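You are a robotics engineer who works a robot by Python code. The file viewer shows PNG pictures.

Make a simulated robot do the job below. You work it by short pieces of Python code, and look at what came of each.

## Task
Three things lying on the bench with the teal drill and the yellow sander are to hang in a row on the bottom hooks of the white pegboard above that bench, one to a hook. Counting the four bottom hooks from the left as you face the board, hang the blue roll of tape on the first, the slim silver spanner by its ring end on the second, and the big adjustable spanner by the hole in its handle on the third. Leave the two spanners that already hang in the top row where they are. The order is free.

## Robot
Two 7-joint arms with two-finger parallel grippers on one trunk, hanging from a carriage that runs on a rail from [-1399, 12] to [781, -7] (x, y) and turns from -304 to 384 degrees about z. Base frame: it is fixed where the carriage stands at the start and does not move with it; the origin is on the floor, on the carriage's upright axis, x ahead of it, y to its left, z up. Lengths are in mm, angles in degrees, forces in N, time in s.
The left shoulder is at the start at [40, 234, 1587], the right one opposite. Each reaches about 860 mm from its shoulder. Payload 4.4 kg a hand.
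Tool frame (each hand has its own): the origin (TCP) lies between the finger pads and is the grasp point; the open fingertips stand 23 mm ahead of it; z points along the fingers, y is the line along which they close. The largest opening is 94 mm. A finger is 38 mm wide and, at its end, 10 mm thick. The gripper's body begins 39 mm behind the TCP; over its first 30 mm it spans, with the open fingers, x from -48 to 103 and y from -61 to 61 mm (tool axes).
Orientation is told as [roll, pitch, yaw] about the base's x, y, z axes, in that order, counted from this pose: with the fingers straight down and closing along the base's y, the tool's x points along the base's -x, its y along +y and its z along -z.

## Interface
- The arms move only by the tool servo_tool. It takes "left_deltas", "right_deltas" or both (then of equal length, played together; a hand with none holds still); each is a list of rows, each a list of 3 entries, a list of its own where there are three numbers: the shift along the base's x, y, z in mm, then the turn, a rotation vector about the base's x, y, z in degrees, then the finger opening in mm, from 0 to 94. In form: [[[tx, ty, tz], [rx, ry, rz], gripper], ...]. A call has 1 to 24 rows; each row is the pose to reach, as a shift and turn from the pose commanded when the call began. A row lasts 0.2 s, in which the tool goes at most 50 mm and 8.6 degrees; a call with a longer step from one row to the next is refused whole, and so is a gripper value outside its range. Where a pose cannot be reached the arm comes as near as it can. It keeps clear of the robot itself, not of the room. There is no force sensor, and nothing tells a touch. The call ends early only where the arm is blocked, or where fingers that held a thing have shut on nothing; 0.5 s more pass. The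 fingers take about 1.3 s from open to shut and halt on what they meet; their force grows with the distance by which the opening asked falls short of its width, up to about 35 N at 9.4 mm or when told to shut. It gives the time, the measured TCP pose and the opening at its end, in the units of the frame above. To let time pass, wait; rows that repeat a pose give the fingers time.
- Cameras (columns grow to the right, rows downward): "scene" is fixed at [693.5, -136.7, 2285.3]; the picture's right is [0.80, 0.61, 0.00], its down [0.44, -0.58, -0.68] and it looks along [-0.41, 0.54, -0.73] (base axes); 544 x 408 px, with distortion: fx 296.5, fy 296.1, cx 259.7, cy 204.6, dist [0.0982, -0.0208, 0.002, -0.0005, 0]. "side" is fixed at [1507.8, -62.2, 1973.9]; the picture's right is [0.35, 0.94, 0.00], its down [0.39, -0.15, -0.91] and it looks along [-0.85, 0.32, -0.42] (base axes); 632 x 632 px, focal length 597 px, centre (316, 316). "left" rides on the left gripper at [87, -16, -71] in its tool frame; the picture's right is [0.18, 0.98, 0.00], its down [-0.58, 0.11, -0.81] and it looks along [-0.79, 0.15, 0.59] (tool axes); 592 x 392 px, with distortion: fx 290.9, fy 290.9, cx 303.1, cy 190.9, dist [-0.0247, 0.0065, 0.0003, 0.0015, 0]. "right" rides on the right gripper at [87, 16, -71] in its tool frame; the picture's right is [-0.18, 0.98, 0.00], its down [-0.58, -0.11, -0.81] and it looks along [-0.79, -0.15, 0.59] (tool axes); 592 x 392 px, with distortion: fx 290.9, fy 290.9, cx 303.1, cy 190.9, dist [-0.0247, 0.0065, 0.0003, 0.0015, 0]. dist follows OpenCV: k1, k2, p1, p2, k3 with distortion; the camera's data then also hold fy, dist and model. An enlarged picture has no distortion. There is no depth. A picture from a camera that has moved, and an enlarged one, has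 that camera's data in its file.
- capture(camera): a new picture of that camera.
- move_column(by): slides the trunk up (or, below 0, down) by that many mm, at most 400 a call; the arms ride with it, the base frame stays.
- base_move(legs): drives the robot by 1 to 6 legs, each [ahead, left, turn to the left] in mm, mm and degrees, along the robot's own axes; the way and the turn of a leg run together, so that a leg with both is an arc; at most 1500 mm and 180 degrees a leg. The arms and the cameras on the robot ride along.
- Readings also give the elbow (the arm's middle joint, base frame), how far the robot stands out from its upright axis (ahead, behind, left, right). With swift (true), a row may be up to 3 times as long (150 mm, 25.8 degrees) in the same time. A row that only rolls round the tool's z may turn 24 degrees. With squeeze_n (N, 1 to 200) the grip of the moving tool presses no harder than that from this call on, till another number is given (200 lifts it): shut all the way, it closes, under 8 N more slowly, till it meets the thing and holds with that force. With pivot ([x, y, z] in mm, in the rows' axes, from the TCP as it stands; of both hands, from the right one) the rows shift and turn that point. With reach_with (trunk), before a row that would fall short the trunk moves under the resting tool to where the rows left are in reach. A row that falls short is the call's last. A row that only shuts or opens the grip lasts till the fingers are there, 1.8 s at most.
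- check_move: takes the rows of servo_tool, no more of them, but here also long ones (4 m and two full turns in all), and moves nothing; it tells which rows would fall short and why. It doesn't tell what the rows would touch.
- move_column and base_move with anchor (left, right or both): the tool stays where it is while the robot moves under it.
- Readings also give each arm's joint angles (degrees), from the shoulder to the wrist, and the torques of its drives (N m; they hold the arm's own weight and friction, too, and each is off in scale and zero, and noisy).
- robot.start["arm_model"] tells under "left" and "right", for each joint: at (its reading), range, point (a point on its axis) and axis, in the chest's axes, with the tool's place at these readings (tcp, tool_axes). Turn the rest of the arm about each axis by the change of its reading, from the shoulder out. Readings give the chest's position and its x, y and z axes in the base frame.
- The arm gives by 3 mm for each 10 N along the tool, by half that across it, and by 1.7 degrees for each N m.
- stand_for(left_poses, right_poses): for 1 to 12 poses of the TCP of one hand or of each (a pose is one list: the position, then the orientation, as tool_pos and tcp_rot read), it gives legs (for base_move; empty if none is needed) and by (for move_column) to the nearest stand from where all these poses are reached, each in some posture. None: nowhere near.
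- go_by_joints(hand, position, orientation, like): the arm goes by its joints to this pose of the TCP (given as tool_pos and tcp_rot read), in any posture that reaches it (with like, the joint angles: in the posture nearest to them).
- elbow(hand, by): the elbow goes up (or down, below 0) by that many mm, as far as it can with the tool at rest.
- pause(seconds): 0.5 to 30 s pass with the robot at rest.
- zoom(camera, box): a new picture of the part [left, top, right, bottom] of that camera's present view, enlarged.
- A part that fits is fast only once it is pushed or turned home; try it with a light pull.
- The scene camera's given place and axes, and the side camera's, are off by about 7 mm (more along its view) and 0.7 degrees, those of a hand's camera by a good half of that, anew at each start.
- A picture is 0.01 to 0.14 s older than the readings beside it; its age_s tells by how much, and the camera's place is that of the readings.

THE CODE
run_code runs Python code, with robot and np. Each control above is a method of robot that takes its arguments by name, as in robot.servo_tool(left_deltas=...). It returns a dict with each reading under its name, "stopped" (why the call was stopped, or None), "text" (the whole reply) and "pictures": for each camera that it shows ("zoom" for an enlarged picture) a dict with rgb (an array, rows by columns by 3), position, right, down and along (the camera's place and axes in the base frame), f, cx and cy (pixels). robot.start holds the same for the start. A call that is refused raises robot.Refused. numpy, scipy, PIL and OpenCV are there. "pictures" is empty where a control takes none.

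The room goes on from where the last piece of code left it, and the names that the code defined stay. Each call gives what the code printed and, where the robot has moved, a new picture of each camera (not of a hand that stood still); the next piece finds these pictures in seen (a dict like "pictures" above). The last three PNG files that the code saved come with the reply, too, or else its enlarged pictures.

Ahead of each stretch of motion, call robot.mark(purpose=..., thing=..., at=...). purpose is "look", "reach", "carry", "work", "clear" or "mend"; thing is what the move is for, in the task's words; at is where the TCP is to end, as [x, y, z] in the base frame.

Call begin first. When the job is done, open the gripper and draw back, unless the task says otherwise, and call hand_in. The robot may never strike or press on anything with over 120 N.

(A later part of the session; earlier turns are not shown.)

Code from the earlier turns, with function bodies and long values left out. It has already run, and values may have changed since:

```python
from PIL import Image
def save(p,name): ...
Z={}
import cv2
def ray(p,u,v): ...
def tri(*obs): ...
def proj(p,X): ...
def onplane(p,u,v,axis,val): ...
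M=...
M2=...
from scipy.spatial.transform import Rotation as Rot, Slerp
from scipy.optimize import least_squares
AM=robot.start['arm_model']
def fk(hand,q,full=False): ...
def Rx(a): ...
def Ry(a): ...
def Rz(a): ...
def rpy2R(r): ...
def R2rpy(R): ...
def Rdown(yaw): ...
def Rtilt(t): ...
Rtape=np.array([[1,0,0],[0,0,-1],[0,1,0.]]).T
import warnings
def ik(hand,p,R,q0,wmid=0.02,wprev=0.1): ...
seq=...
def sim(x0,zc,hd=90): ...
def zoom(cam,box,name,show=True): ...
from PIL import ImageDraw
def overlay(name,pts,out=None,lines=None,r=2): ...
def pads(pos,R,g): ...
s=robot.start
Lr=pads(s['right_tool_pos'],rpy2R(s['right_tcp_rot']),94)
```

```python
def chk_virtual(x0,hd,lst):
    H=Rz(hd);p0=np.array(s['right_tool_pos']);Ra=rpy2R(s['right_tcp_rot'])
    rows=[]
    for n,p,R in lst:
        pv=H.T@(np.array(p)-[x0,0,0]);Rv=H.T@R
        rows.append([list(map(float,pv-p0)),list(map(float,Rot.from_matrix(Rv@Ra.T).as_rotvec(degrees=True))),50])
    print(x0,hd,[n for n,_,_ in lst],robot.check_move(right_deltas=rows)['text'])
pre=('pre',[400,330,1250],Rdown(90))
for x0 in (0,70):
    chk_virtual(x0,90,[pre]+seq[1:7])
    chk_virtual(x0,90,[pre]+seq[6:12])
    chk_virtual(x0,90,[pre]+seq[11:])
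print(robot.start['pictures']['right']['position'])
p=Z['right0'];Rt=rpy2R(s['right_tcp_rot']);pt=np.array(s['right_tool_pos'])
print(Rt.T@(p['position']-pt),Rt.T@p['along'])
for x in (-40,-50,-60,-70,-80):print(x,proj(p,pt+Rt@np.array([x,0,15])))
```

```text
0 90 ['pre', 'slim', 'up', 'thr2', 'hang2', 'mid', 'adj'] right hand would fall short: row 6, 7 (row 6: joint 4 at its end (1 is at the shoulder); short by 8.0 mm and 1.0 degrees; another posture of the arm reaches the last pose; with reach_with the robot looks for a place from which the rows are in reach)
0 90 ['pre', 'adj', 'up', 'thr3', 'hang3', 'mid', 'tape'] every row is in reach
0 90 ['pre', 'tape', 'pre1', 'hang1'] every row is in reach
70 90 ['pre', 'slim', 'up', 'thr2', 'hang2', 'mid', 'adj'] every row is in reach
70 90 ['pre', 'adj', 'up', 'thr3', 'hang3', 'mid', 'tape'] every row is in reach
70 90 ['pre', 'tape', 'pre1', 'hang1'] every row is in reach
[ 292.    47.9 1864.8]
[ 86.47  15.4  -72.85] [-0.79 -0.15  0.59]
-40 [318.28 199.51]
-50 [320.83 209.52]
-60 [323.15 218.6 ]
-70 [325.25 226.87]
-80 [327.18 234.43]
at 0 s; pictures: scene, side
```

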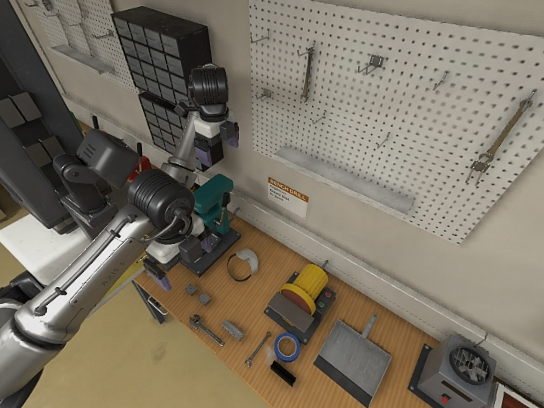

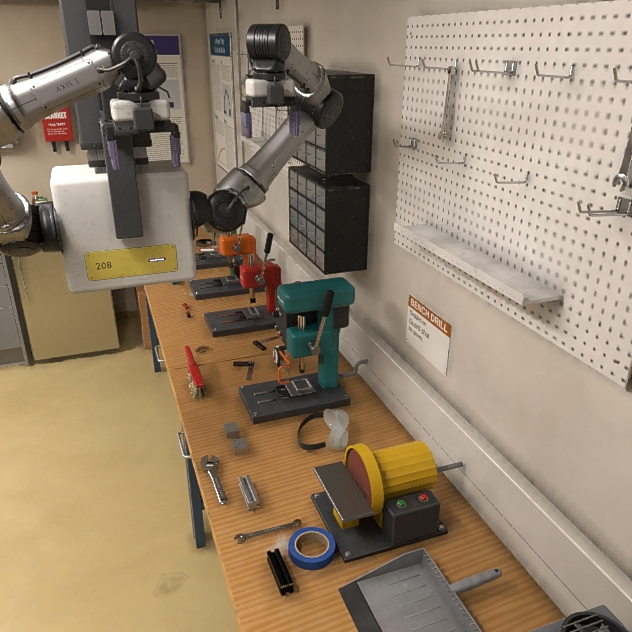

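```python
robot.mark(purpose='reach',thing='slim silver spanner',at=[415,240,895])
r=robot.base_move(legs=[[70,-0.6,0],[0,0,90]]);print(r['text']);last=r
```

```text
time_s: 4.7
left_tool_pos: [-250.0, 204.1, 1813.4]
left_tcp_rot: [0.0, 0.1, 90.5]
left_finger_gap: 94.3
left_joint angles: [18.4, 129.7, 34.0, 114.8, -27.3, 110.6, -136.2]
left_joint torques: [1.4, 8.21, 0.67, -5.59, 0.07, 0.18, 0.03]
left_elbow: [-441.7, -18.3, 1833.4]
right_tool_pos: [33.8, 377.3, 1793.4]
right_tcp_rot: [0.0, 0.0, 90.6]
right_finger_gap: 93.9
right_joint angles: [126.9, 8.7, -74.8, 82.9, 126.4, -111.7, 86.5]
right_joint torques: [15.16, 3.02, 7.69, -3.19, -0.01, 0.1, 0.26]
right_elbow: [326.2, 335.8, 1818.8]
trunk travel left (down, up): [-724.0, 46.0]
robot x, y, heading: [69.2, -1.6, 90.4]
stands out: [434.0, 94.0, 596.0, 333.0]
chest position: [69.0, -1.0, 1586.4]
chest axes: [[-0.0094, 1.0, 0.0], [-1.0, -0.0094, 0.0001], [0.0001, 0.0, 1.0]]
at 5 s; pictures: scene, right, left, side
```

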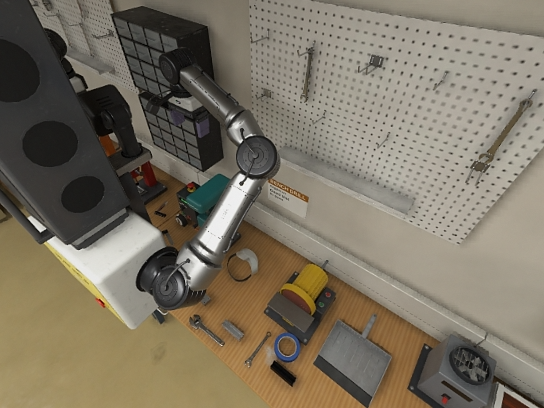

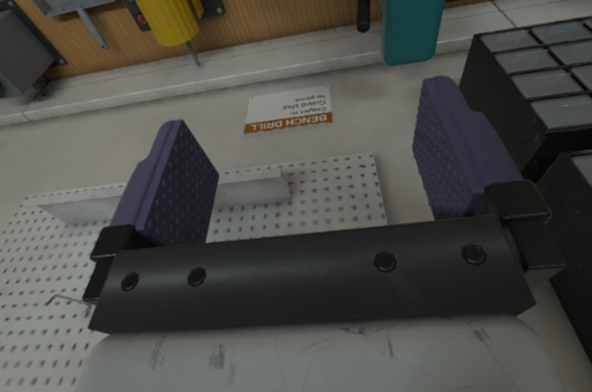

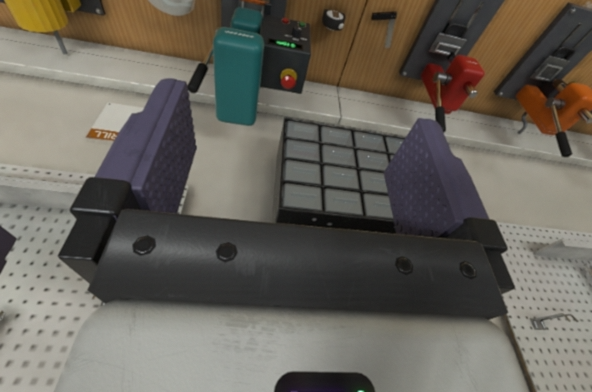

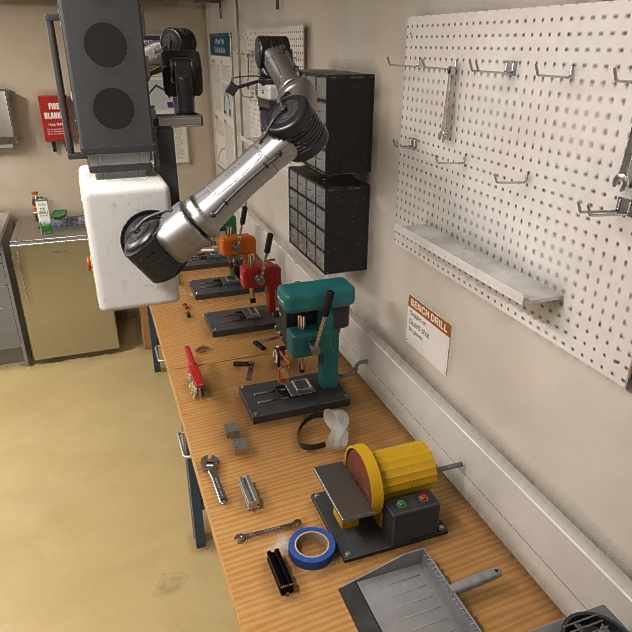

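```python
from scipy.interpolate import CubicSpline, PchipInterpolator
LOG=[]
Z['right1']=seen['right'];Z['left1']=seen['left']
CMD={'p':np.array(last['right_tool_pos'],float),'R':rpy2R(last['right_tcp_rot']),'g':94.}
def rows_of(poses):
    return [[[float(a) for a in p-CMD['p']],[float(a) for a in Rot.from_matrix(R@CMD['R'].T).as_rotvec(degrees=True)],float(g)] for p,R,g in poses]
def path(wps,v=45.,w=7.5,ease=True):
    W=[(CMD['p'],CMD['R'],CMD['g'])]+[(np.array(p,float),R,g) for p,R,g in wps]
    d=[0]
    for a,b in zip(W,W[1:]):
        d.append(d[-1]+max(np.linalg.norm(b[0]-a[0])/v,np.degrees(Rot.from_matrix(b[1]@a[1].T).magnitude())/w,1e-3))
    ps=PchipInterpolator(d,np.array([x[0] for x in W]));sl=Slerp(d,Rot.from_matrix([x[1] for x in W]))
    t=np.linspace(0,d[-1],600);t[-1]=d[-1];Pp=ps(t);Rr=sl(t)
    c=np.r_[0,np.cumsum(np.maximum(np.maximum(np.linalg.norm(np.diff(Pp,axis=0),axis=1)/v,np.degrees((Rr[1:]*Rr[:-1].inv()).magnitude())/w),1e-9))]
    n=1
    while True:
        wt=np.ones(n)
        if ease and n>=3: wt[0]=wt[-1]=0.5
        if wt.sum()>=c[-1]:break
        n+=1
    u=np.cumsum(wt)/wt.sum()*c[-1];tt=np.clip(np.interp(u,c,t),0,d[-1])
    return [(ps(x),sl(x).as_matrix(),float(np.interp(x,d,[y[2] for y in W]))) for x in tt]
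def check(poses):
    idx=np.unique(np.round(np.linspace(0,len(poses)-1,min(24,len(poses)))).astype(int))
    return robot.check_move(right_deltas=rows_of([poses[i] for i in idx]))['text']
def fkworld(r):
    C=np.array(r['chest position']);H=np.array(r['chest axes']).T
    T,A=fk('right',r['right_joint angles']);return C+H@T,H@A
def play(poses,**kw):
    global last
    k=int(np.ceil(len(poses)/24));n=int(np.ceil(len(poses)/k))
    for i in range(0,len(poses),n):
        ch=poses[i:i+n]
        r=robot.servo_tool(right_deltas=rows_of(ch),**kw);last=r
        if r['stopped'] or 'short' in r['text']:
            print('!!',r['text']);raise RuntimeError('stopped')
        CMD.update(p=np.array(ch[-1][0]),R=ch[-1][1],g=ch[-1][2])
        LOG.append((dict(CMD),{k:v for k,v in r.items() if k!='pictures'}))
    print('t',r['time_s'],'cmd',CMD['p'],'read-cmd',np.array(r['right_tool_pos'])-CMD['p'],'fk-cmd',fkworld(r)[0]-CMD['p'],'rot',Rot.from_matrix(rpy2R(r['right_tcp_rot'])@CMD['R'].T).as_rotvec(degrees=True),'gap',r['right_finger_gap'])
    print('  q',r['right_joint angles'],'tau',r['right_joint torques'],'elbow',r['right_elbow'],'chest',r['chest position'])
    return r
ps=path([([260,370,1400],Rdown(90),70),([415,238,975],Rdown(89.5),45)])
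c=check(ps);print(len(ps),c)
assert 'every row' in c
robot.mark(purpose='reach',thing='slim silver spanner',at=[415,240,895])
play(ps)
zoom('right',[200,40,440,200],'r_slimA')
zoom('side',[200,420,340,560],'s_slimA')
```

```text
22 every row is in reach
t 9.6 cmd [415. 238. 975.] read-cmd [0.2 1.4 1. ] fk-cmd [-0.03 -0.17  0.04] rot [0.  0.1 0.1] gap 44.9
  q [48.1, 54.0, -124.7, 99.1, 30.2, -37.4, 86.7] tau [7.96, 7.98, 3.85, 4.12, 0.05, -0.1, 0.3] elbow [588.8, 213.9, 1411.0] chest [69.0, -0.9, 1586.3]
at 10 s; pictures: scene, right, side, r_slimA.png, s_slimA.png
```

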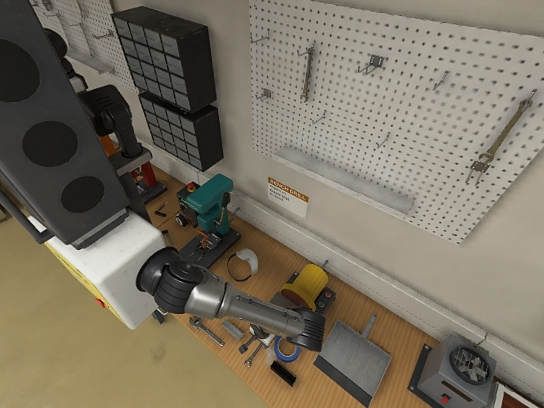

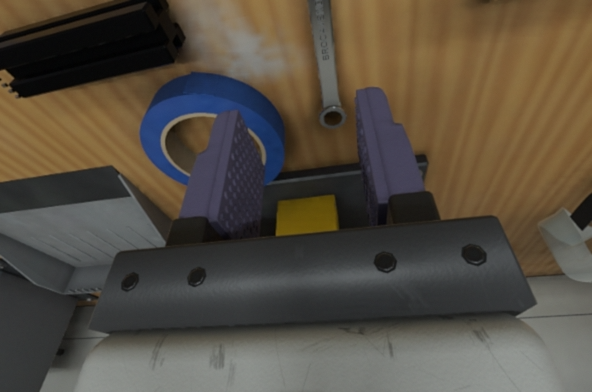

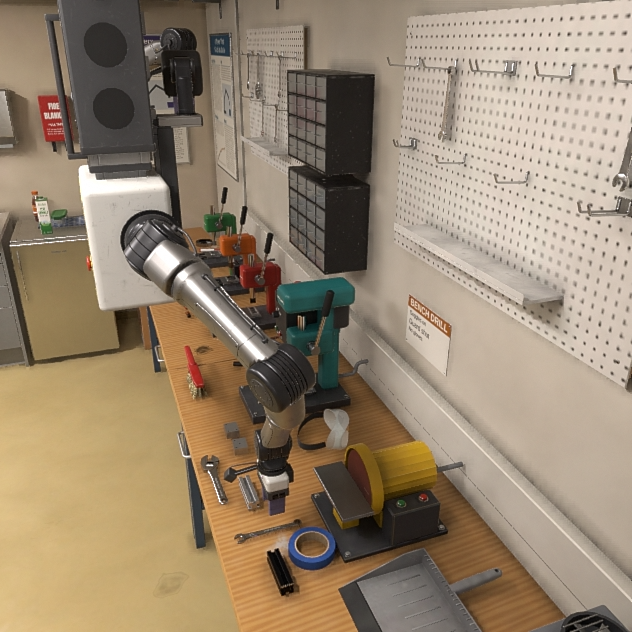

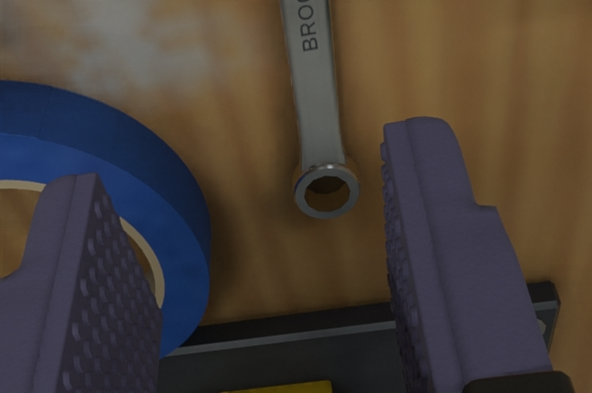

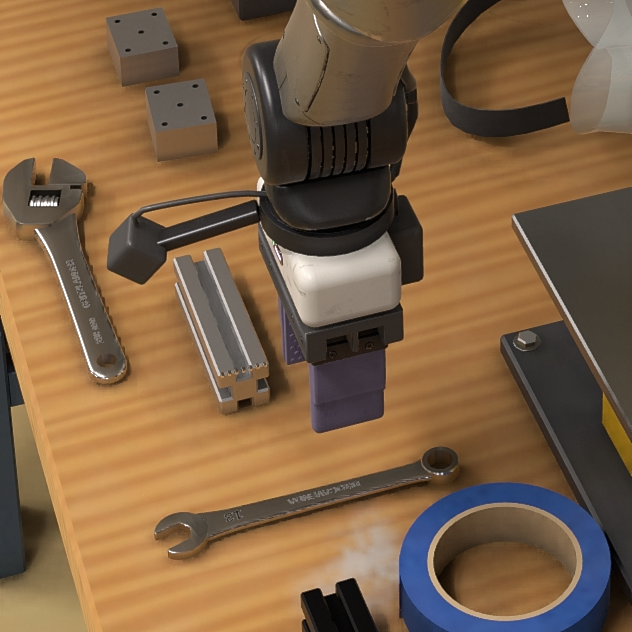

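```python
HP={}
def zoom(cam,box,name,show=True):
    r=robot.zoom(camera=cam,box=[int(round(b)) for b in box])
    p=r['pictures']['zoom'];Z[name]=p;HP[name]=(cam,CMD['p'].copy(),CMD['R'].copy(),len(LOG))
    if show: save(p,name+'.png')
    return p
def zat(cam,X,half,name,show=True):
    p=robot.capture(camera=cam)['pictures'][cam];u,v=proj(p,X);h,w=p['rgb'].shape[:2]
    hy=half*h/w;u=np.clip(u,half,w-half);v=np.clip(v,hy,h-hy)
    return zoom(cam,[u-half,v-hy,u+half,v+hy],name,show)
Z['rightA']=seen['right'];HP['rightA']=HP['r_slimA']=('right',CMD['p'].copy(),CMD['R'].copy(),len(LOG))
p=seen['right'];print(CMD['R'].T@(p['position']-CMD['p']),[CMD['R'].T@p[k] for k in('right','down','along')], p['position']-last['right_tool_pos'])
zoom('side',[248,478,308,538],'s_fA')
zoom('right',[285,65,405,145],'r_ringA')
zoom('right',[0,0,300,200],'r_blkA')
```

```text
[ 86.65  16.24 -71.2 ] [array([-0.18,  0.98,  0.  ]), array([-0.58, -0.11, -0.81]), array([-0.79, -0.15,  0.59])] [-17.2 -87.9  70.2]
at 10 s; pictures: s_fA.png, r_ringA.png, r_blkA.png
```

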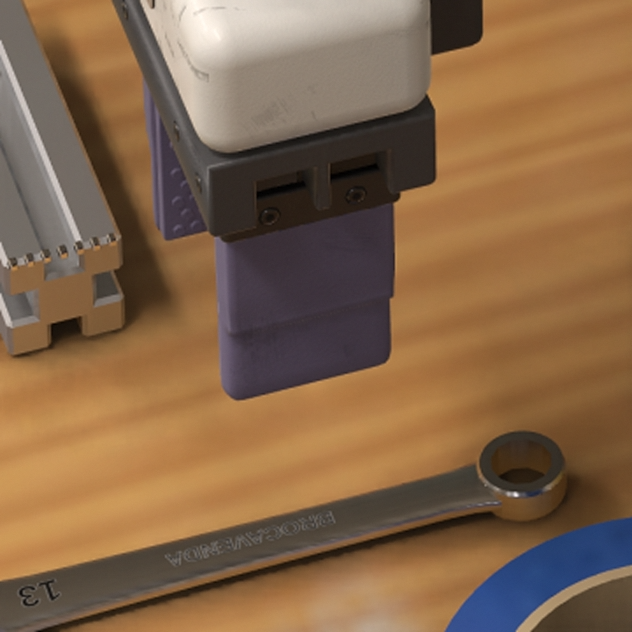

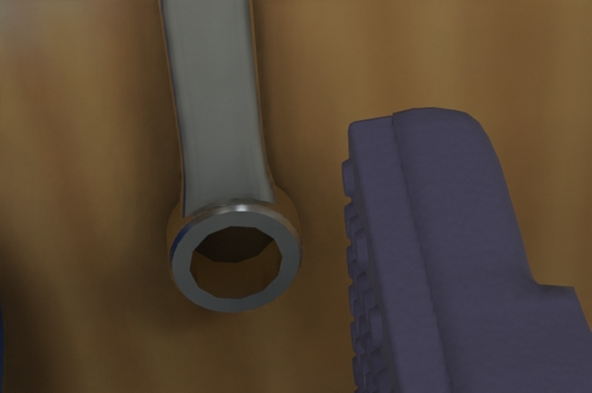

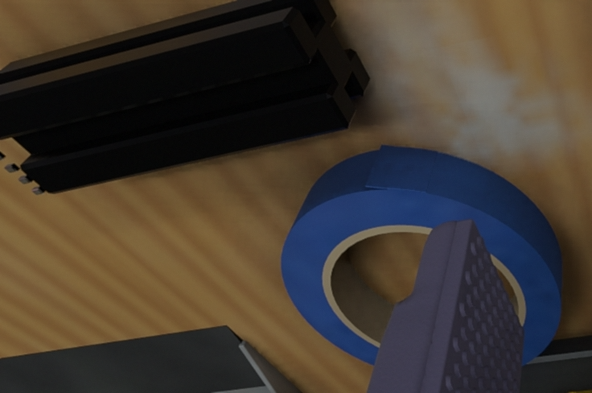

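```python
zoom('right',[165,100,315,200],'r_fLA')
zoom('right',[305,80,455,180],'r_fRA')
zoom('scene',[230,315,300,368],'c_fA')
```

```text
at 10 s; pictures: r_fLA.png, r_fRA.png, c_fA.png
```

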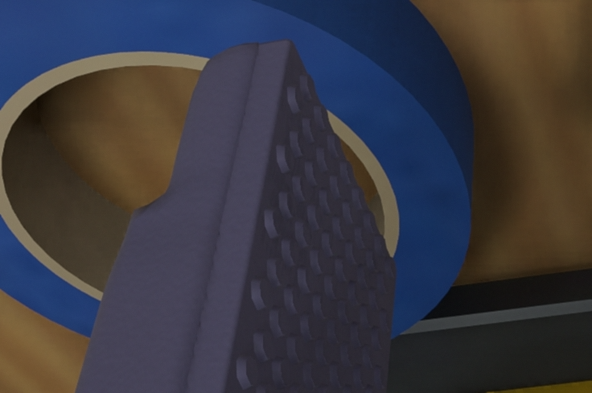

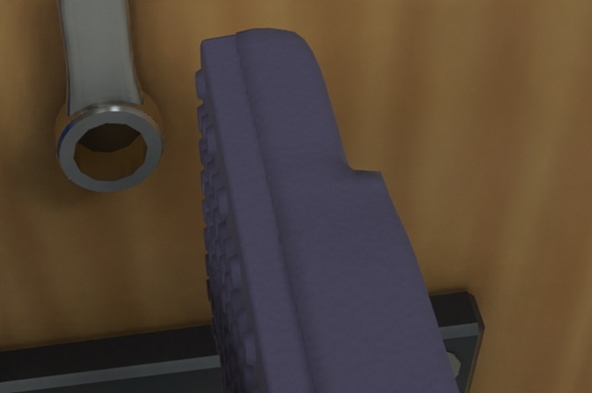

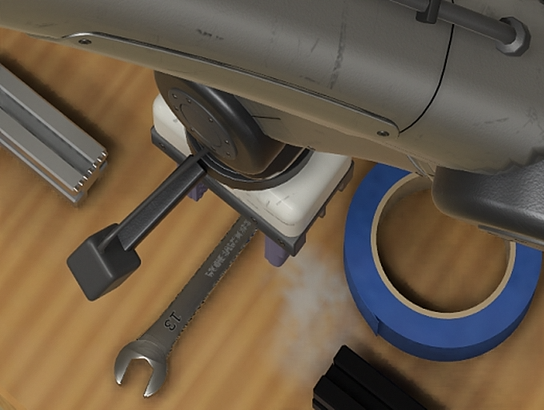

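```python
CAMT={'right':(np.array([87,16,-71.]),None)}
ax=np.mean([np.array([R.T@Z[n][k] for k in('right','down','along')]).T for n,R in [('right0',rpy2R(s['right_tcp_rot'])),('right1',Rdown(90.6)),('rightA',CMD['R'])]],0)
U,_,Vt=np.linalg.svd(ax);CAX=U@Vt;print(CAX.T.round(4))
CPOS=np.array([87,16,-71.])
STOP={'0':(np.array([378.4,32.6,1792.8]),Rdown(0)),'L0':(np.array([207.7,318.3,1813.4]),Rdown(0)),'1':(np.array([33.8,377.3,1793.4]),Rdown(90.6)),'A':(CMD['p'].copy(),CMD['R'].copy())}
def camof(n):
    p=Z[n]['position']
    return 'side' if abs(p[0]-1507.8)<.1 else 'scene' if abs(p[2]-2285.3)<.1 else 'right'
OBS=[] # (picture, stop, point, u, v, sigma_px)
def add(pic,stop,sig,**pts):
    for k,(u,v) in pts.items():OBS.append((pic,stop,k,u,v,sig))
for k,o in {**M,**M2}.items():
    if k.startswith('sand') or k=='tape_c':continue
    for n,u,v in o:OBS.append((n,None,k,u,v,1.5))
TP={} # tool points: name -> (init, sigma)
def toolpt(name,V):
    # screws: T_s{p|m}{0..3}; finger corners: T_f{xsign}{ysign}_{gap}
    if name.startswith('T_s'):
        xs,y1,y2,zs=V['screw'];return np.array([xs*(1 if name[3]=='p' else -1),[-y2,-y1,y1,y2][int(name[4])],zs])
    if name.startswith('T_f'):
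        w,dy=V['fing'];return np.array([w*(1 if name[3]=='p' else -1),(float(name[6:])/2+dy)*(1 if name[4]=='p' else -1),22.7])
    return V[name]
add('s_rh','0',1.5,T_sm0=(175,293),T_sm1=(245,291),T_sm2=(408,285),T_sm3=(474,282))
add('s_rh','0',2,T_fmm_94=(175,558),T_fmp_94=(524,537),T_fpp_94=(505,514))
add('s_lh','L0',1.5,T_sm0=(210,306),T_sm1=(272,305),T_sm3=(480,300))
add('s_lh','L0',2,T_fmm_94=(182,570),T_fmp_94=(501,555),T_fpp_94=(463,541))
add('c_rh','0',1.5,T_sm0=(195,263),T_sm1=(236,226),T_sm3=(365,111))
add('c_rh','0',2,T_fmm_94=(206,373),T_fmp_94=(391,197))
add('s_fA','A',2,T_sp0=(198,180),T_sp1=(176,131),T_sp2=(126,14),T_fpp_45=(165,240))
add('c_fA','A',2,T_sp0=(283,241))
add('rightA','A',1,T_sp0=(130,281),T_sp1=(196.5,276.5),T_sp2=(385.5,262),T_sp3=(473.5,255))
add('r_fLA','A',3,T_fpm_45=(291,39),T_fmm_45=(396,265))
add('r_fRA','A',3,T_fpp_45=(201,40))
add('r_f0','0',1.5,T_fpm_94=(130,135),T_fmm_94=(176,203),T_fpp_94=(422,85),T_fmp_94=(408,168))
add('r_ringA','A',2,slim_ring=(235.5,261.5))
add('r_blkA','A',3,blk_c1=(293,8),blk_c2=(349,128),flap=(366,185))
add('c_tape',None,2,flap=(181,290))
SOL={}
def BA(verbose=True):
    V0={'side':np.zeros(6),'scene':np.zeros(6),'right':np.zeros(6),'screw':np.array([22,22,40,-45.]),'fing':np.array([18.7,1.])}
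    SG={'side':np.r_[[7]*3,[.5]*3],'scene':np.r_[[7]*3,[.5]*3],'right':np.r_[[3]*3,[.3]*3],'screw':np.ones(4)*30,'fing':np.array([.7,.7])}
    for st in {o[1] for o in OBS if o[1]}:
        V0['S'+st]=np.zeros(6);SG['S'+st]=np.r_[[.6]*3,[.15]*3]*(2 if st in('0','L0') else 1)
    for pic,st,k,u,v,sg in OBS:
        if k in V0 or k[:3] in('T_s','T_f'):continue
        if k.startswith('T_'):V0[k],SG[k]=np.array(TP[k][0],float),np.array(TP[k][1],float)
        else:
            V0[k]=tri(*[(o[0],o[3],o[4]) for o in OBS if o[2]==k])[0];SG[k]=np.ones(3)*500
    keys=list(V0);ix=np.cumsum([0]+[len(V0[k]) for k in keys])
    x0=np.concatenate([V0[k] for k in keys]);sg0=np.concatenate([SG[k] for k in keys])
    def unp(x):return {k:x[ix[i]:ix[i+1]] for i,k in enumerate(keys)}
    def res(x):
        V=unp(x);out=[];cc={};hs={st:handpose(st,V) for st in STOP}
        for pic,st,k,u,v,sg in OBS:
            if (pic,st) not in cc:cc[pic,st]=corr(pic,st,V)
            X=hs[st][0]+hs[st][1]@toolpt(k,V) if k.startswith('T_') else V[k]
            out.append((proj(cc[pic,st],X)-[u,v])/sg)
        return np.r_[np.concatenate(out),(x-x0)/sg0]
    xi=np.concatenate([SOL.get(k,V0[k]) for k in keys])
    so=least_squares(res,xi,x_scale=np.minimum(sg0,3),loss='soft_l1',f_scale=2,max_nfev=15)
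    SOL.clear();SOL.update(unp(so.x));sd=unp(np.sqrt(np.diag(np.linalg.inv(so.jac.T@so.jac))))
    for i,o in enumerate(OBS):
        if np.abs(so.fun[2*i:2*i+2]).max()>2:print('resid',o[:3],so.fun[2*i:2*i+2]*o[5])
    for k in (keys if verbose is True else verbose or []):print(k,SOL[k],'+-',sd[k])
def rv(a):return cv2.Rodrigues(np.radians(np.array(a,float)))[0]
def handpose(st,V=SOL):
    p,R=STOP[st];e=V.get('S'+st,np.zeros(6));return p+e[:3],rv(e[3:])@R
def corr(pic,st=None,V=SOL):
    p=dict(Z[pic]);c=camof(pic);e=V[c]
    if c=='right':
        hp,hR=handpose(st,V);p['position']=hp+hR@(CPOS+e[:3]);A=hR@rv(e[3:])@CAX
    else:
        p['position']=p['position']+e[:3];A=rv(e[3:])@np.array([p['right'],p['down'],p['along']]).T
    p['right'],p['down'],p['along']=A.T;return p
import time;t0=time.time();BA();print(time.time()-t0)
```

```text
[[-0.18  0.98  0.  ]
 [-0.58 -0.11 -0.81]
 [-0.79 -0.15  0.59]]
resid ('s_fA', 'A', 'T_sp2') [-0.96 -4.19]
resid ('r_blkA', 'A', 'blk_c1') [ 1.56 10.74]
side [-0.77 -5.71 -3.39  0.22  0.1  -0.08] +- [2.58 3.74 2.88 0.07 0.13 0.17]
scene [-2.92  7.82 -6.21 -0.13  0.37  0.13] +- [1.82 1.87 1.67 0.07 0.11 0.17]
right [-0.05 -0.63 -1.16 -0.38 -0.39  0.17] +- [0.54 0.32 0.41 0.12 0.2  0.19]
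screw [ 26.06  21.57  39.33 -48.32] +- [0.43 0.15 0.18 0.29]
fing [18.29  0.78] +- [0.24 0.16]
SL0 [ 0.13  0.16 -0.07 -0.19 -0.05 -0.05] +- [1.17 0.96 0.88 0.19 0.28 0.27]
S0 [-0.09 -0.44  0.39 -0.12  0.08 -0.02] +- [1.09 0.87 0.88 0.17 0.26 0.24]
SA [-1.63  0.01 -0.1   0.04 -0.01  0.05] +- [1.22 0.59 0.6  0.14 0.14 0.14]
h1_tipL [  20.14  718.04 1739.2 ] +- [2.73 1.76 1.42]
h1_tipR [  42.71  717.52 1739.33] +- [2.66 1.69 1.38]
h1_bendL [  20.15  726.5  1720.83] +- [2.71 1.76 1.42]
h1_bendR [  42.56  725.59 1721.54] +- [2.67 1.71 1.38]
h1_rootL [  20.85  770.79 1719.86] +- [2.85 1.85 1.46]
h1_rootR [  42.92  770.41 1719.02] +- [2.79 1.79 1.42]
h2_tip [ 284.09  690.5  1739.85] +- [2.26 1.32 1.07]
h2_bend [ 283.98  698.72 1721.85] +- [2.27 1.32 1.08]
h2_root [ 285.18  768.   1718.16] +- [2.45 1.43 1.13]
h2_top [ 285.41  768.62 1737.31] +- [2.46 1.44 1.14]
h3_tip [ 512.14  688.2  1738.98] +- [2.11 1.44 1.08]
h3_bend [ 512.65  696.04 1721.29] +- [2.12 1.44 1.07]
h3_root [ 513.65  765.05 1717.71] +- [2.3  1.52 1.12]
h3_top [ 513.35  766.59 1736.33] +- [2.31 1.54 1.13]
adj_hole [256.89 144.24 868.93] +- [1.77 1.01 1.57]
adj_jaw1 [ 61.28 141.16 875.35] +- [2.02 1.41 1.89]
adj_jaw2 [ 65.16 153.37 874.49] +- [2.02 1.41 1.9 ]
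adj_win1 [ 92.64 132.03 875.25] +- [1.99 1.34 1.83]
adj_win2 [100.17 150.89 875.87] +- [1.96 1.32 1.82]
adj_neckL [125.7  128.57 869.85] +- [1.94 1.27 1.77]
slim_ring [402.61 301.97 869.62] +- [1.34 0.92 1.13]
slim_jaw1 [394.36 139.9  862.29] +- [1.68 0.9  1.53]
slim_jaw2 [410.88 143.61 864.26] +- [1.67 0.89 1.51]
slim_13 [399.23 182.92 865.18] +- [1.66 0.91 1.53]
blk_c1 [485.19 197.28 887.21] +- [1.41 0.85 1.06]
blk_c2 [486.76 225.83 888.38] +- [1.41 0.87 1.08]
alu_c1 [207.68 198.47 890.3 ] +- [1.8  1.1  1.63]
alu_c2 [207.65 227.15 890.14] +- [1.82 1.12 1.66]
bolt [548.3  376.95 875.03] +- [1.67 1.31 2.24]
flap [493.98 247.17 886.13] +- [1.51 1.26 2.16]
1.6826732158660889
at 10 s; pictures: none, as the robot has not moved
```

```python
def circ(c,n,r,k=48):
    n=np.array(n,float);n/=np.linalg.norm(n);a=np.cross(n,[.3,.5,.8]);a/=np.linalg.norm(a);b=np.cross(n,a)
    return [np.array(c)+r*(a*np.cos(t)+b*np.sin(t)) for t in np.linspace(0,2*np.pi,k+1)]
def ov(pic,st,pts=[],lines=None):
    Z['_t']=corr(pic,st);overlay('_t',pts,out=pic+'_o',lines=lines)
c=SOL['slim_ring'];p=corr('r_ringA','A')
for nm,uv in dict(inL=(189,265),inR=(282,258),inT=(235,226),inB=(238,298),outL=(171,266),outR=(300,257),outB=(238,311)).items():
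    X=onplane(p,*uv,2,c[2]);print(nm,X-c,np.linalg.norm(X-c))
print('inner wall bottom',onplane(p,234,262,1,c[1]-6.9))
for uv in [(158,0),(253,0),(178,150),(267,150)]:print(onplane(p,*uv,2,c[2]-4.5))
ps=path([([404,244,935],Rdown(88.6),42),([402.3,246,898],Rdown(88.6),40)],v=35)
print(len(ps),check(ps))
robot.mark(purpose='reach',thing='slim silver spanner',at=[402,246,884])
play(ps);STOP['B']=(CMD['p'].copy(),CMD['R'].copy())
zoom('right',[250,130,400,230],'r_ringB')
zoom('side',[245,498,305,558],'s_fB')
zoom('right',[230,0,410,120],'r_hB')
```

```text
inL [ 7.35 -0.82  0.  ] 7.3944777786830524
inR [-7.32  0.76  0.  ] 7.359955223798425
inT [-0.72 -7.    0.  ] 7.036250700952901
inB [0.46 7.59 0.  ] 7.600858652866956
outL [10.19 -1.2   0.  ] 10.26270008334234
outR [-10.14   1.13   0.  ] 10.202587122644262
outB [ 0.77 10.37  0.  ] 10.400071535419704
inner wall bottom [402.6  295.07 877.76]
[407.97 258.37 865.12]
[395.2  260.97 865.12]
[408.81 282.77 865.12]
[395.64 285.47 865.12]
4 every row is in reach
t 11.2 cmd [402.3 246.  898. ] read-cmd [-0.9  0.3 -0.7] fk-cmd [-1.18  0.1  -0.4 ] rot [-0.1  0.  -0.2] gap 39.1
  q [41.0, 43.1, -123.4, 81.0, 32.2, -29.8, 88.1] tau [8.8, 6.74, 3.2, 3.44, 0.06, -0.04, 0.31] elbow [537.5, 220.2, 1354.1] chest [69.0, -0.9, 1586.4]
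at 11 s; pictures: scene, right, side, r_ringB.png, s_fB.png, r_hB.png
```

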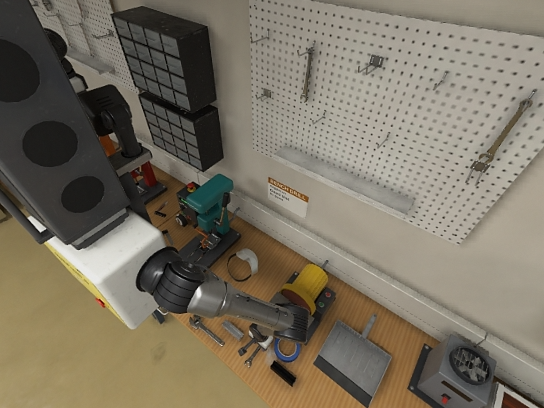

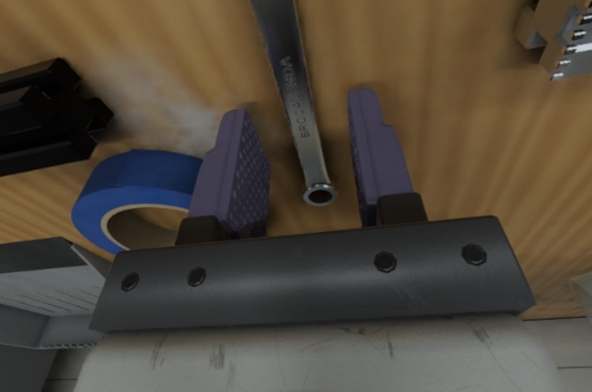

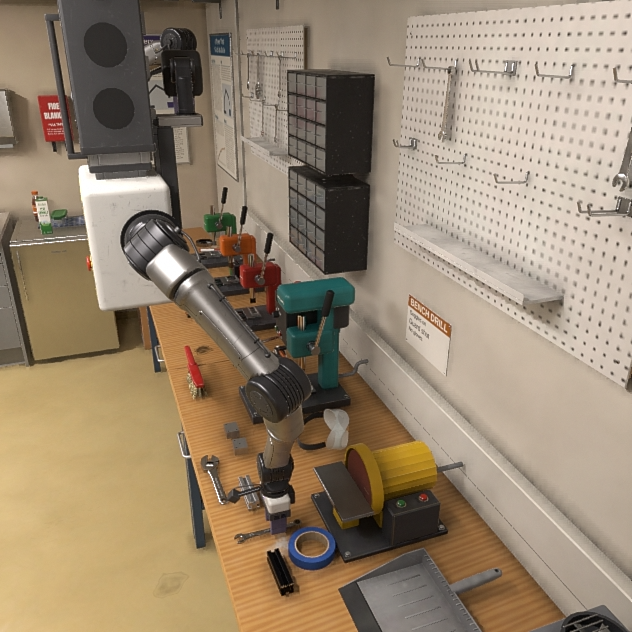

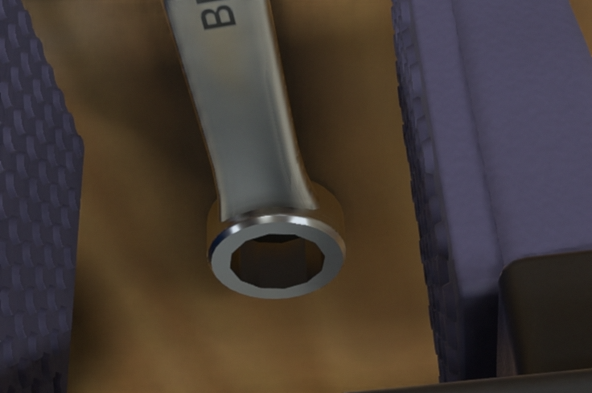

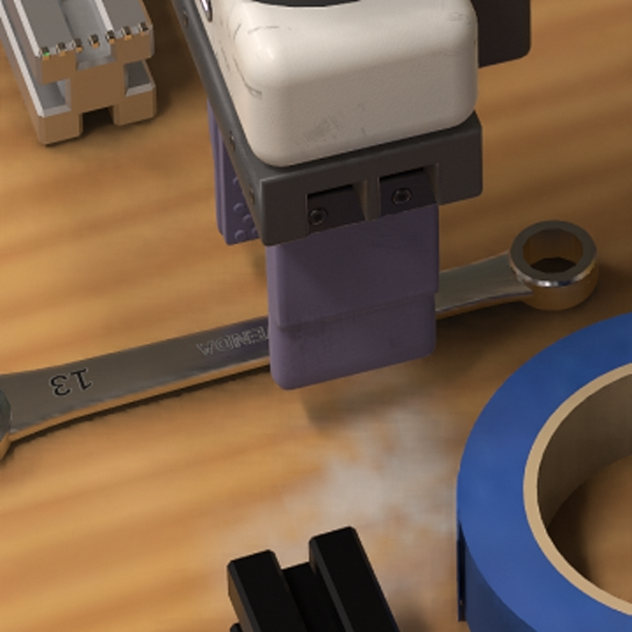

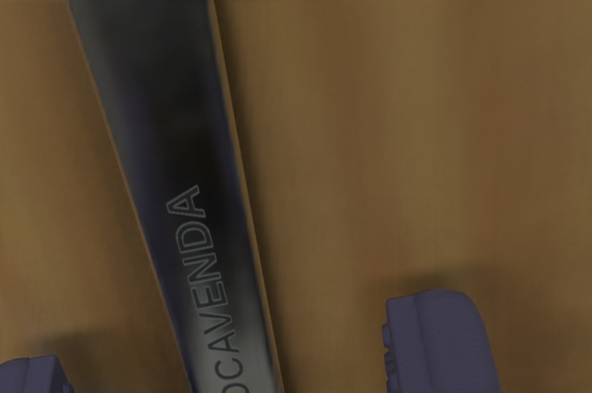

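```python
add('r_ringB','B',2,slim_ring=(277.5,261.5))
add('s_fB','B',2,slim_ring=(553,251),T_sp0=(251,205),T_sp1=(229,156),T_sp2=(186,22),**{'T_fpp_39.5':(229,244)})
add('r_hB','B',3,txtA=(184,197))
add('s_fB','B',2,txtA=(206,348));add('s_fA','A',2,txtA=(177,559),slim_ring=(522,461))
OBS[:]=[o for o in OBS if not(o[2] in('T_sp2','T_sp1','T_sp0') and o[0] in('s_fB',)) and not (o[0]=='r_blkA' and o[2]=='blk_c1') and not(o[0]=='s_fA' and o[2]=='T_sp2')]
BA(['side','scene','right','SA','SB','slim_ring','txtA','slim_13','slim_jaw1','slim_jaw2','blk_c2','alu_c1','adj_hole'])
hp,hR=handpose('B');c=SOL['slim_ring']
print('ring in tool',hR.T@(c-hp),'txt',hR.T@(SOL['txtA']-hp))
p=corr('r_hB','B')
for uv in [(66,0),(215,0),(186,392),(283,392)]:print(hR.T@(onplane(p,*uv,2,SOL['txtA'][2]-2)-hp))
p=corr('r_ringB','B')
for uv in [(162,0),(270,0),(206,150),(296,150)]:print(hR.T@(onplane(p,*uv,2,c[2]-4.5)-hp))
print('far wall bottom',onplane(p,276,240,1,c[1]+7.3),onplane(corr('r_ringA','A'),234,262,1,c[1]+7.3))
for uv in [(230,263),(324,257),(275,234),(279,288)]:print(onplane(p,*uv,2,c[2])-c)
```

```text
side [-0.23 -3.55 -0.6   0.23 -0.03  0.03] +- [2.54 3.65 2.55 0.06 0.12 0.17]
scene [-3.74  8.17 -4.99 -0.12  0.22  0.24] +- [1.78 1.8  1.56 0.07 0.09 0.17]
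right [-0.27 -0.48 -1.44 -0.39 -0.25  0.27] +- [0.51 0.32 0.39 0.12 0.19 0.19]
SA [0.09 0.03 0.22 0.07 0.   0.01] +- [0.47 0.46 0.5  0.14 0.13 0.14]
SB [-0.06  0.05 -0.27 -0.04  0.   -0.02] +- [0.48 0.48 0.52 0.15 0.15 0.15]
slim_ring [404.44 302.43 869.4 ] +- [0.57 0.65 0.72]
txtA [402.98 216.13 866.12] +- [0.6  0.64 0.8 ]
slim_13 [401.34 183.19 865.11] +- [1.19 0.74 1.44]
slim_jaw1 [396.57 140.15 862.21] +- [1.23 0.73 1.45]
slim_jaw2 [413.06 143.89 864.2 ] +- [1.2  0.72 1.44]
blk_c2 [488.82 226.17 888.53] +- [0.76 0.72 0.95]
alu_c1 [209.63 198.36 889.81] +- [1.42 0.94 1.49]
adj_hole [259.01 144.22 868.53] +- [1.37 0.84 1.45]
ring in tool [-56.43  -0.8   28.29] txt [29.87 -1.47 31.64]
[51.47 -8.56 33.66]
[48.59  6.18 33.66]
[ 0.32 -8.57 33.62]
[-2.41  5.17 33.62]
[-5.45 -7.42 32.83]
[-8.02  5.48 32.83]
[-33.93  -7.53  32.81]
[-36.44   4.97  32.81]
far wall bottom [405.46 309.73 860.19] [404.98 309.73 860.59]
[ 7.22 -0.88  0.  ]
[-7.17  0.77  0.  ]
[-0.83 -6.78  0.  ]
[0.98 7.69 0.  ]
at 11 s; pictures: none, as the robot has not moved
```

```python
R=Rdown(88.9);g=np.array([403.5,246.5,884.0])
robot.mark(purpose='reach',thing='slim silver spanner',at=list(map(float,g)))
play([(np.array([403.3,246.4,889]),R,32),(g,R,26),(g,R,0)]);STOP['C']=(CMD['p'].copy(),CMD['R'].copy())
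zoom('right',[245,130,395,230],'r_ringC')
zoom('side',[245,498,305,558],'s_fC')
```

```text
t 12.6 cmd [403.5 246.5 884. ] read-cmd [ 1.  -0.8  0.8] fk-cmd [-0.83 -0.38  0.1 ] rot [ 0.   0.  -0.1] gap 12.0
  q [39.8, 41.4, -123.5, 77.3, 33.1, -27.8, 87.0] tau [9.25, 6.69, 3.46, 3.39, 0.07, 0.04, 0.25] elbow [533.2, 219.3, 1346.7] chest [69.1, -1.0, 1586.4]
at 13 s; pictures: scene, right, side, r_ringC.png, s_fC.png
```

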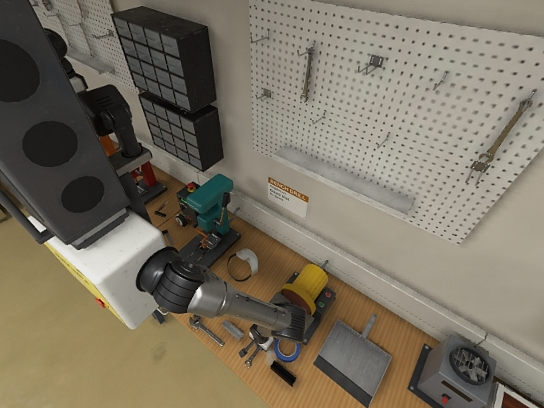

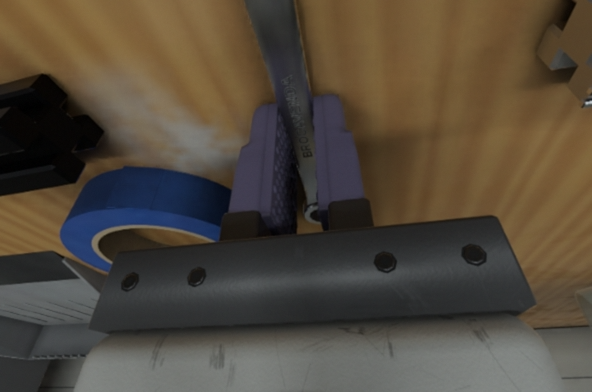

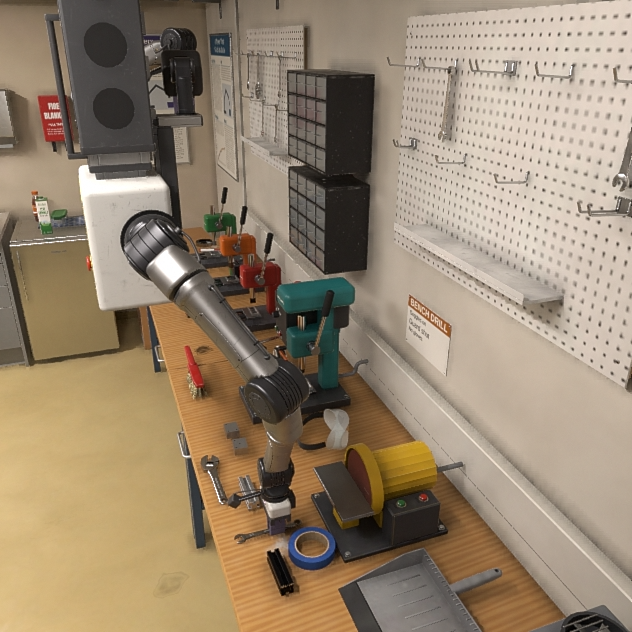

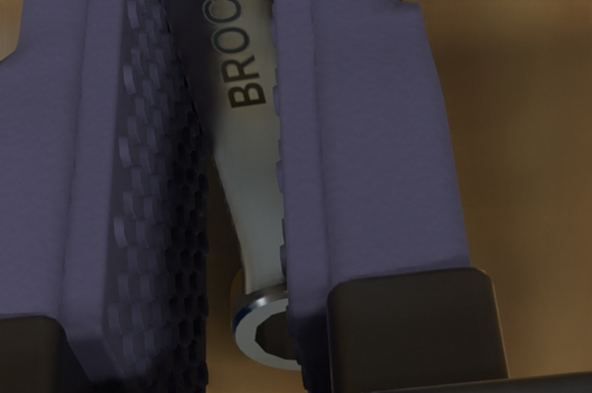

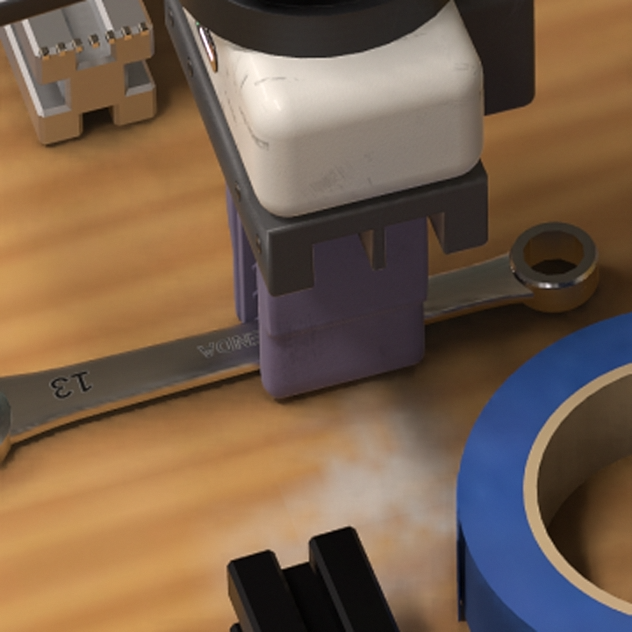

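```python
for k in ['h2_tip','h2_bend','h2_root','h3_tip','h3_bend','h3_root']:print(k,SOL[k])
HB=Rz(-0.5)
def Rh(t):return HB@Rtilt(t)
ringT=np.array([-56,0,19.])
ud=HB@np.array([0,-np.sin(np.radians(25)),np.cos(np.radians(25))])
R=Rh(30);tgt=SOL['h2_tip']+22*ud+[-4.5,0,0]-R@ringT
ps=path([(g+[0,0,70],Rdown(88.9),0),([380,345,1300],Rh(10),0),([300,545,1700],Rh(27),0),(tgt,R,0)],v=47)
ps=[(g+[0,0,8],Rdown(88.9),0)]+ps
c=check(ps);print(tgt,len(ps),c);assert 'every row' in c
robot.mark(purpose='carry',thing='slim silver spanner',at=[285,700,1662])
play(ps);STOP['D']=(CMD['p'].copy(),CMD['R'].copy())
zoom('right',[245,130,395,230],'r_D')
zat('side',SOL['h2_tip']+[0,-10,10],36,'s_D')
zat('scene',SOL['h2_tip']+[0,-10,10],36,'c_D')
```

```text
h2_tip [ 282.92  690.73 1739.88]
h2_bend [ 282.84  698.96 1721.88]
h2_root [ 283.92  768.27 1718.2 ]
h3_tip [ 511.09  688.9  1739.52]
h3_bend [ 511.64  696.75 1721.83]
h3_root [ 512.52  765.79 1718.27]
[ 277.83  623.44 1748.27] 23 every row is in reach
!! time_s: 14.9
left_tool_pos: [-249.8, 204.5, 1813.4]
left_tcp_rot: [0.0, 0.1, 90.5]
left_finger_gap: 94.3
left_joint angles: [18.4, 129.7, 34.0, 114.8, -27.3, 110.7, -136.3]
left_joint torques: [0.86, 8.21, 0.72, -5.58, 0.07, 0.16, 0.03]
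left_elbow: [-444.1, -20.8, 1834.9]
right_tool_pos: [389.4, 310.6, 1212.1]
right_tcp_rot: [-0.3, -7.4, 89.4]
right_finger_gap: 0.0
right_joint angles: [75.5, 71.7, -119.8, 133.3, 45.7, -61.8, 76.5]
right_joint torques: [8.07, 3.0, 7.22, 3.66, -0.2, -0.14, 0.38]
right_elbow: [647.2, 176.5, 1536.1]
right joints allow a turn about the tool's z of: [100.0, -260.0]
trunk travel left (down, up): [-723.0, 47.0]
robot x, y, heading: [69.2, -1.6, 90.4]
stands out: [351.0, 94.0, 596.0, 656.0]
chest position: [69.0, -0.9, 1586.1]
chest axes: [[-0.0084, 1.0, 0.0], [-1.0, -0.0084, 0.0001], [0.0001, 0.0, 1.0]]
stopped in row 9 (right hand): the held thing left the tool; the commanded pose is now the measured one
Traceback (most recent call last):
  File "code20", line 12, in <module>
    play(ps);STOP['D']=(CMD['p'].copy(),CMD['R'].copy())
    ~~~~^^^^
  File "code13", line 37, in play
    print('!!',r['text']);raise RuntimeError('stopped')
                          ^^^^^^^^^^^^^^^^^^^^^^^^^^^^^
RuntimeError: stopped
at 15 s; pictures: scene, right, side
```

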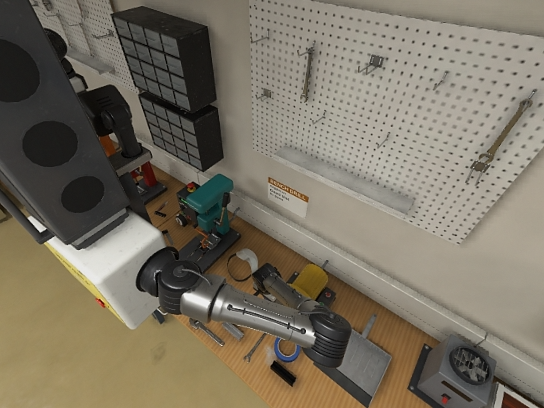

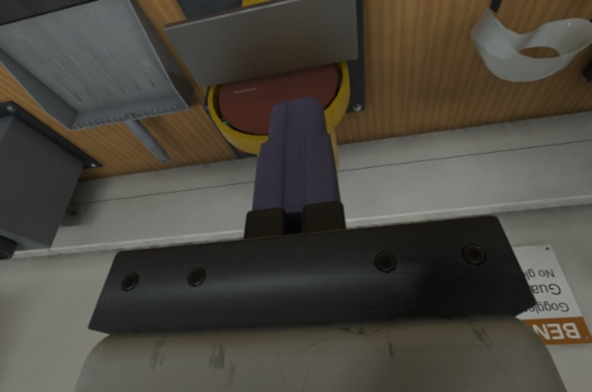

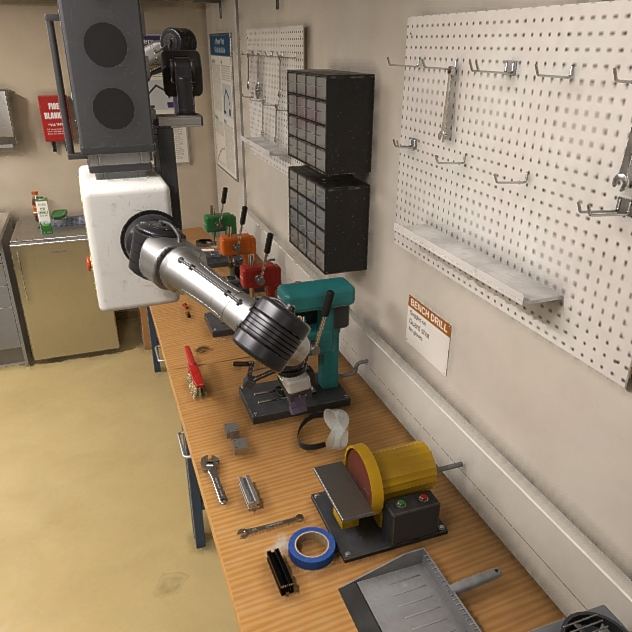

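```python
fp,fR=fkworld(last);print(fp,last['right_tool_pos'])
CMD.update(p=(fp+[.6,.2,0]+np.array(last['right_tool_pos']))/2,R=rpy2R(last['right_tcp_rot']),g=0.)
zoom('side',[230,490,310,570],'s_slim2')
zoom('scene',[230,326,286,368],'c_slim2')
zoom('side',[180,420,380,620],'s_items2')
```

```text
[ 388.2   310.44 1212.64] [389.4, 310.6, 1212.1]
at 15 s; pictures: s_slim2.png, c_slim2.png, s_items2.png
```

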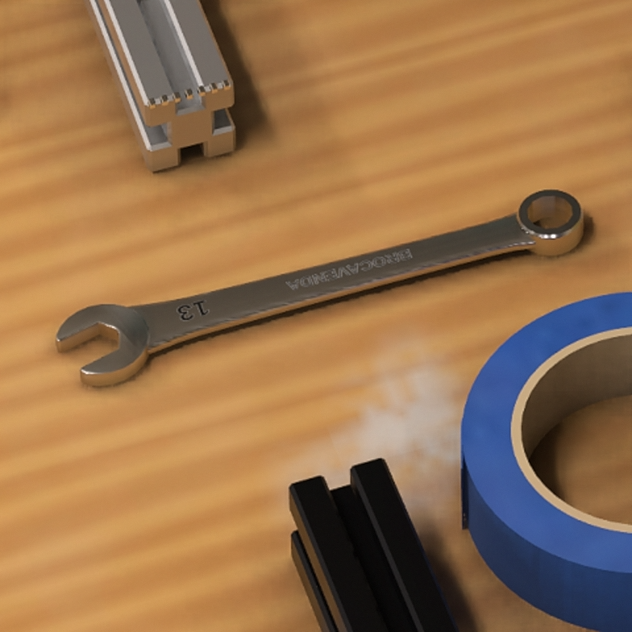

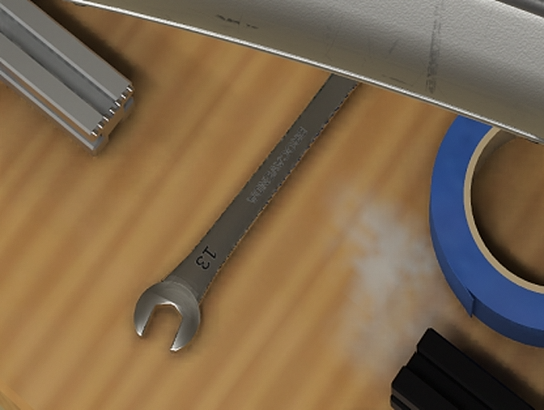

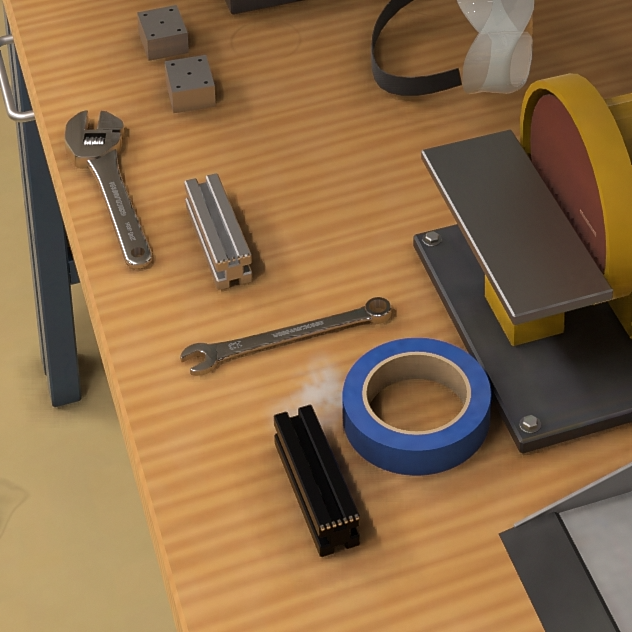

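```python
hp,hR=handpose('C')
L=[[hp+hR@np.array([x,sg*(6+.8),z]) for x,z in [(18.3,-23),(18.3,22.7),(-18.3,22.7),(-18.3,-23)]] for sg in(-1,1)]
L2=[[hp+hR@np.array([x,-(6+10),z]) for x,z in [(18.3,5),(18.3,22.7),(-18.3,22.7),(-18.3,5)]]]
ov('r_ringC','C',lines=L+[circ(hp+hR@np.array([-56,0,14.5]),hR[:,2],7.3)])
ov('s_fC','C',lines=L+L2)
hp,hR=handpose('B')
L=[[hp+hR@np.array([x,sg*(19.75+.8),z]) for x,z in [(18.3,-23),(18.3,22.7),(-18.3,22.7),(-18.3,-23)]] for sg in(-1,1)]
L2=[[hp+hR@np.array([x,-(19.75+10),z]) for x,z in [(18.3,5),(18.3,22.7),(-18.3,22.7),(-18.3,5)]]]
ov('s_fB','B',lines=L+L2)
p=corr('s_slim2')
print('ring',onplane(p,550,212,2,869.4),'A',onplane(p,292,287,2,866.1),'13',onplane(p,193,311,2,865.1),onplane(corr('c_slim2'),206,257,2,865.1))
for l in LOG:print(l[1]['right_joint torques'],l[1]['right_finger_gap'])
```

```text
ring [389.9  313.18 869.4 ] A [389.34 226.2  866.1 ] 13 [387.39 194.08 865.1 ] [387.08 193.99 865.1 ]
[7.96, 7.98, 3.85, 4.12, 0.05, -0.1, 0.3] 44.9
[8.8, 6.74, 3.2, 3.44, 0.06, -0.04, 0.31] 39.1
[9.25, 6.69, 3.46, 3.39, 0.07, 0.04, 0.25] 12.0
at 15 s; pictures: r_ringC_o.png, s_fC_o.png, s_fB_o.png
```

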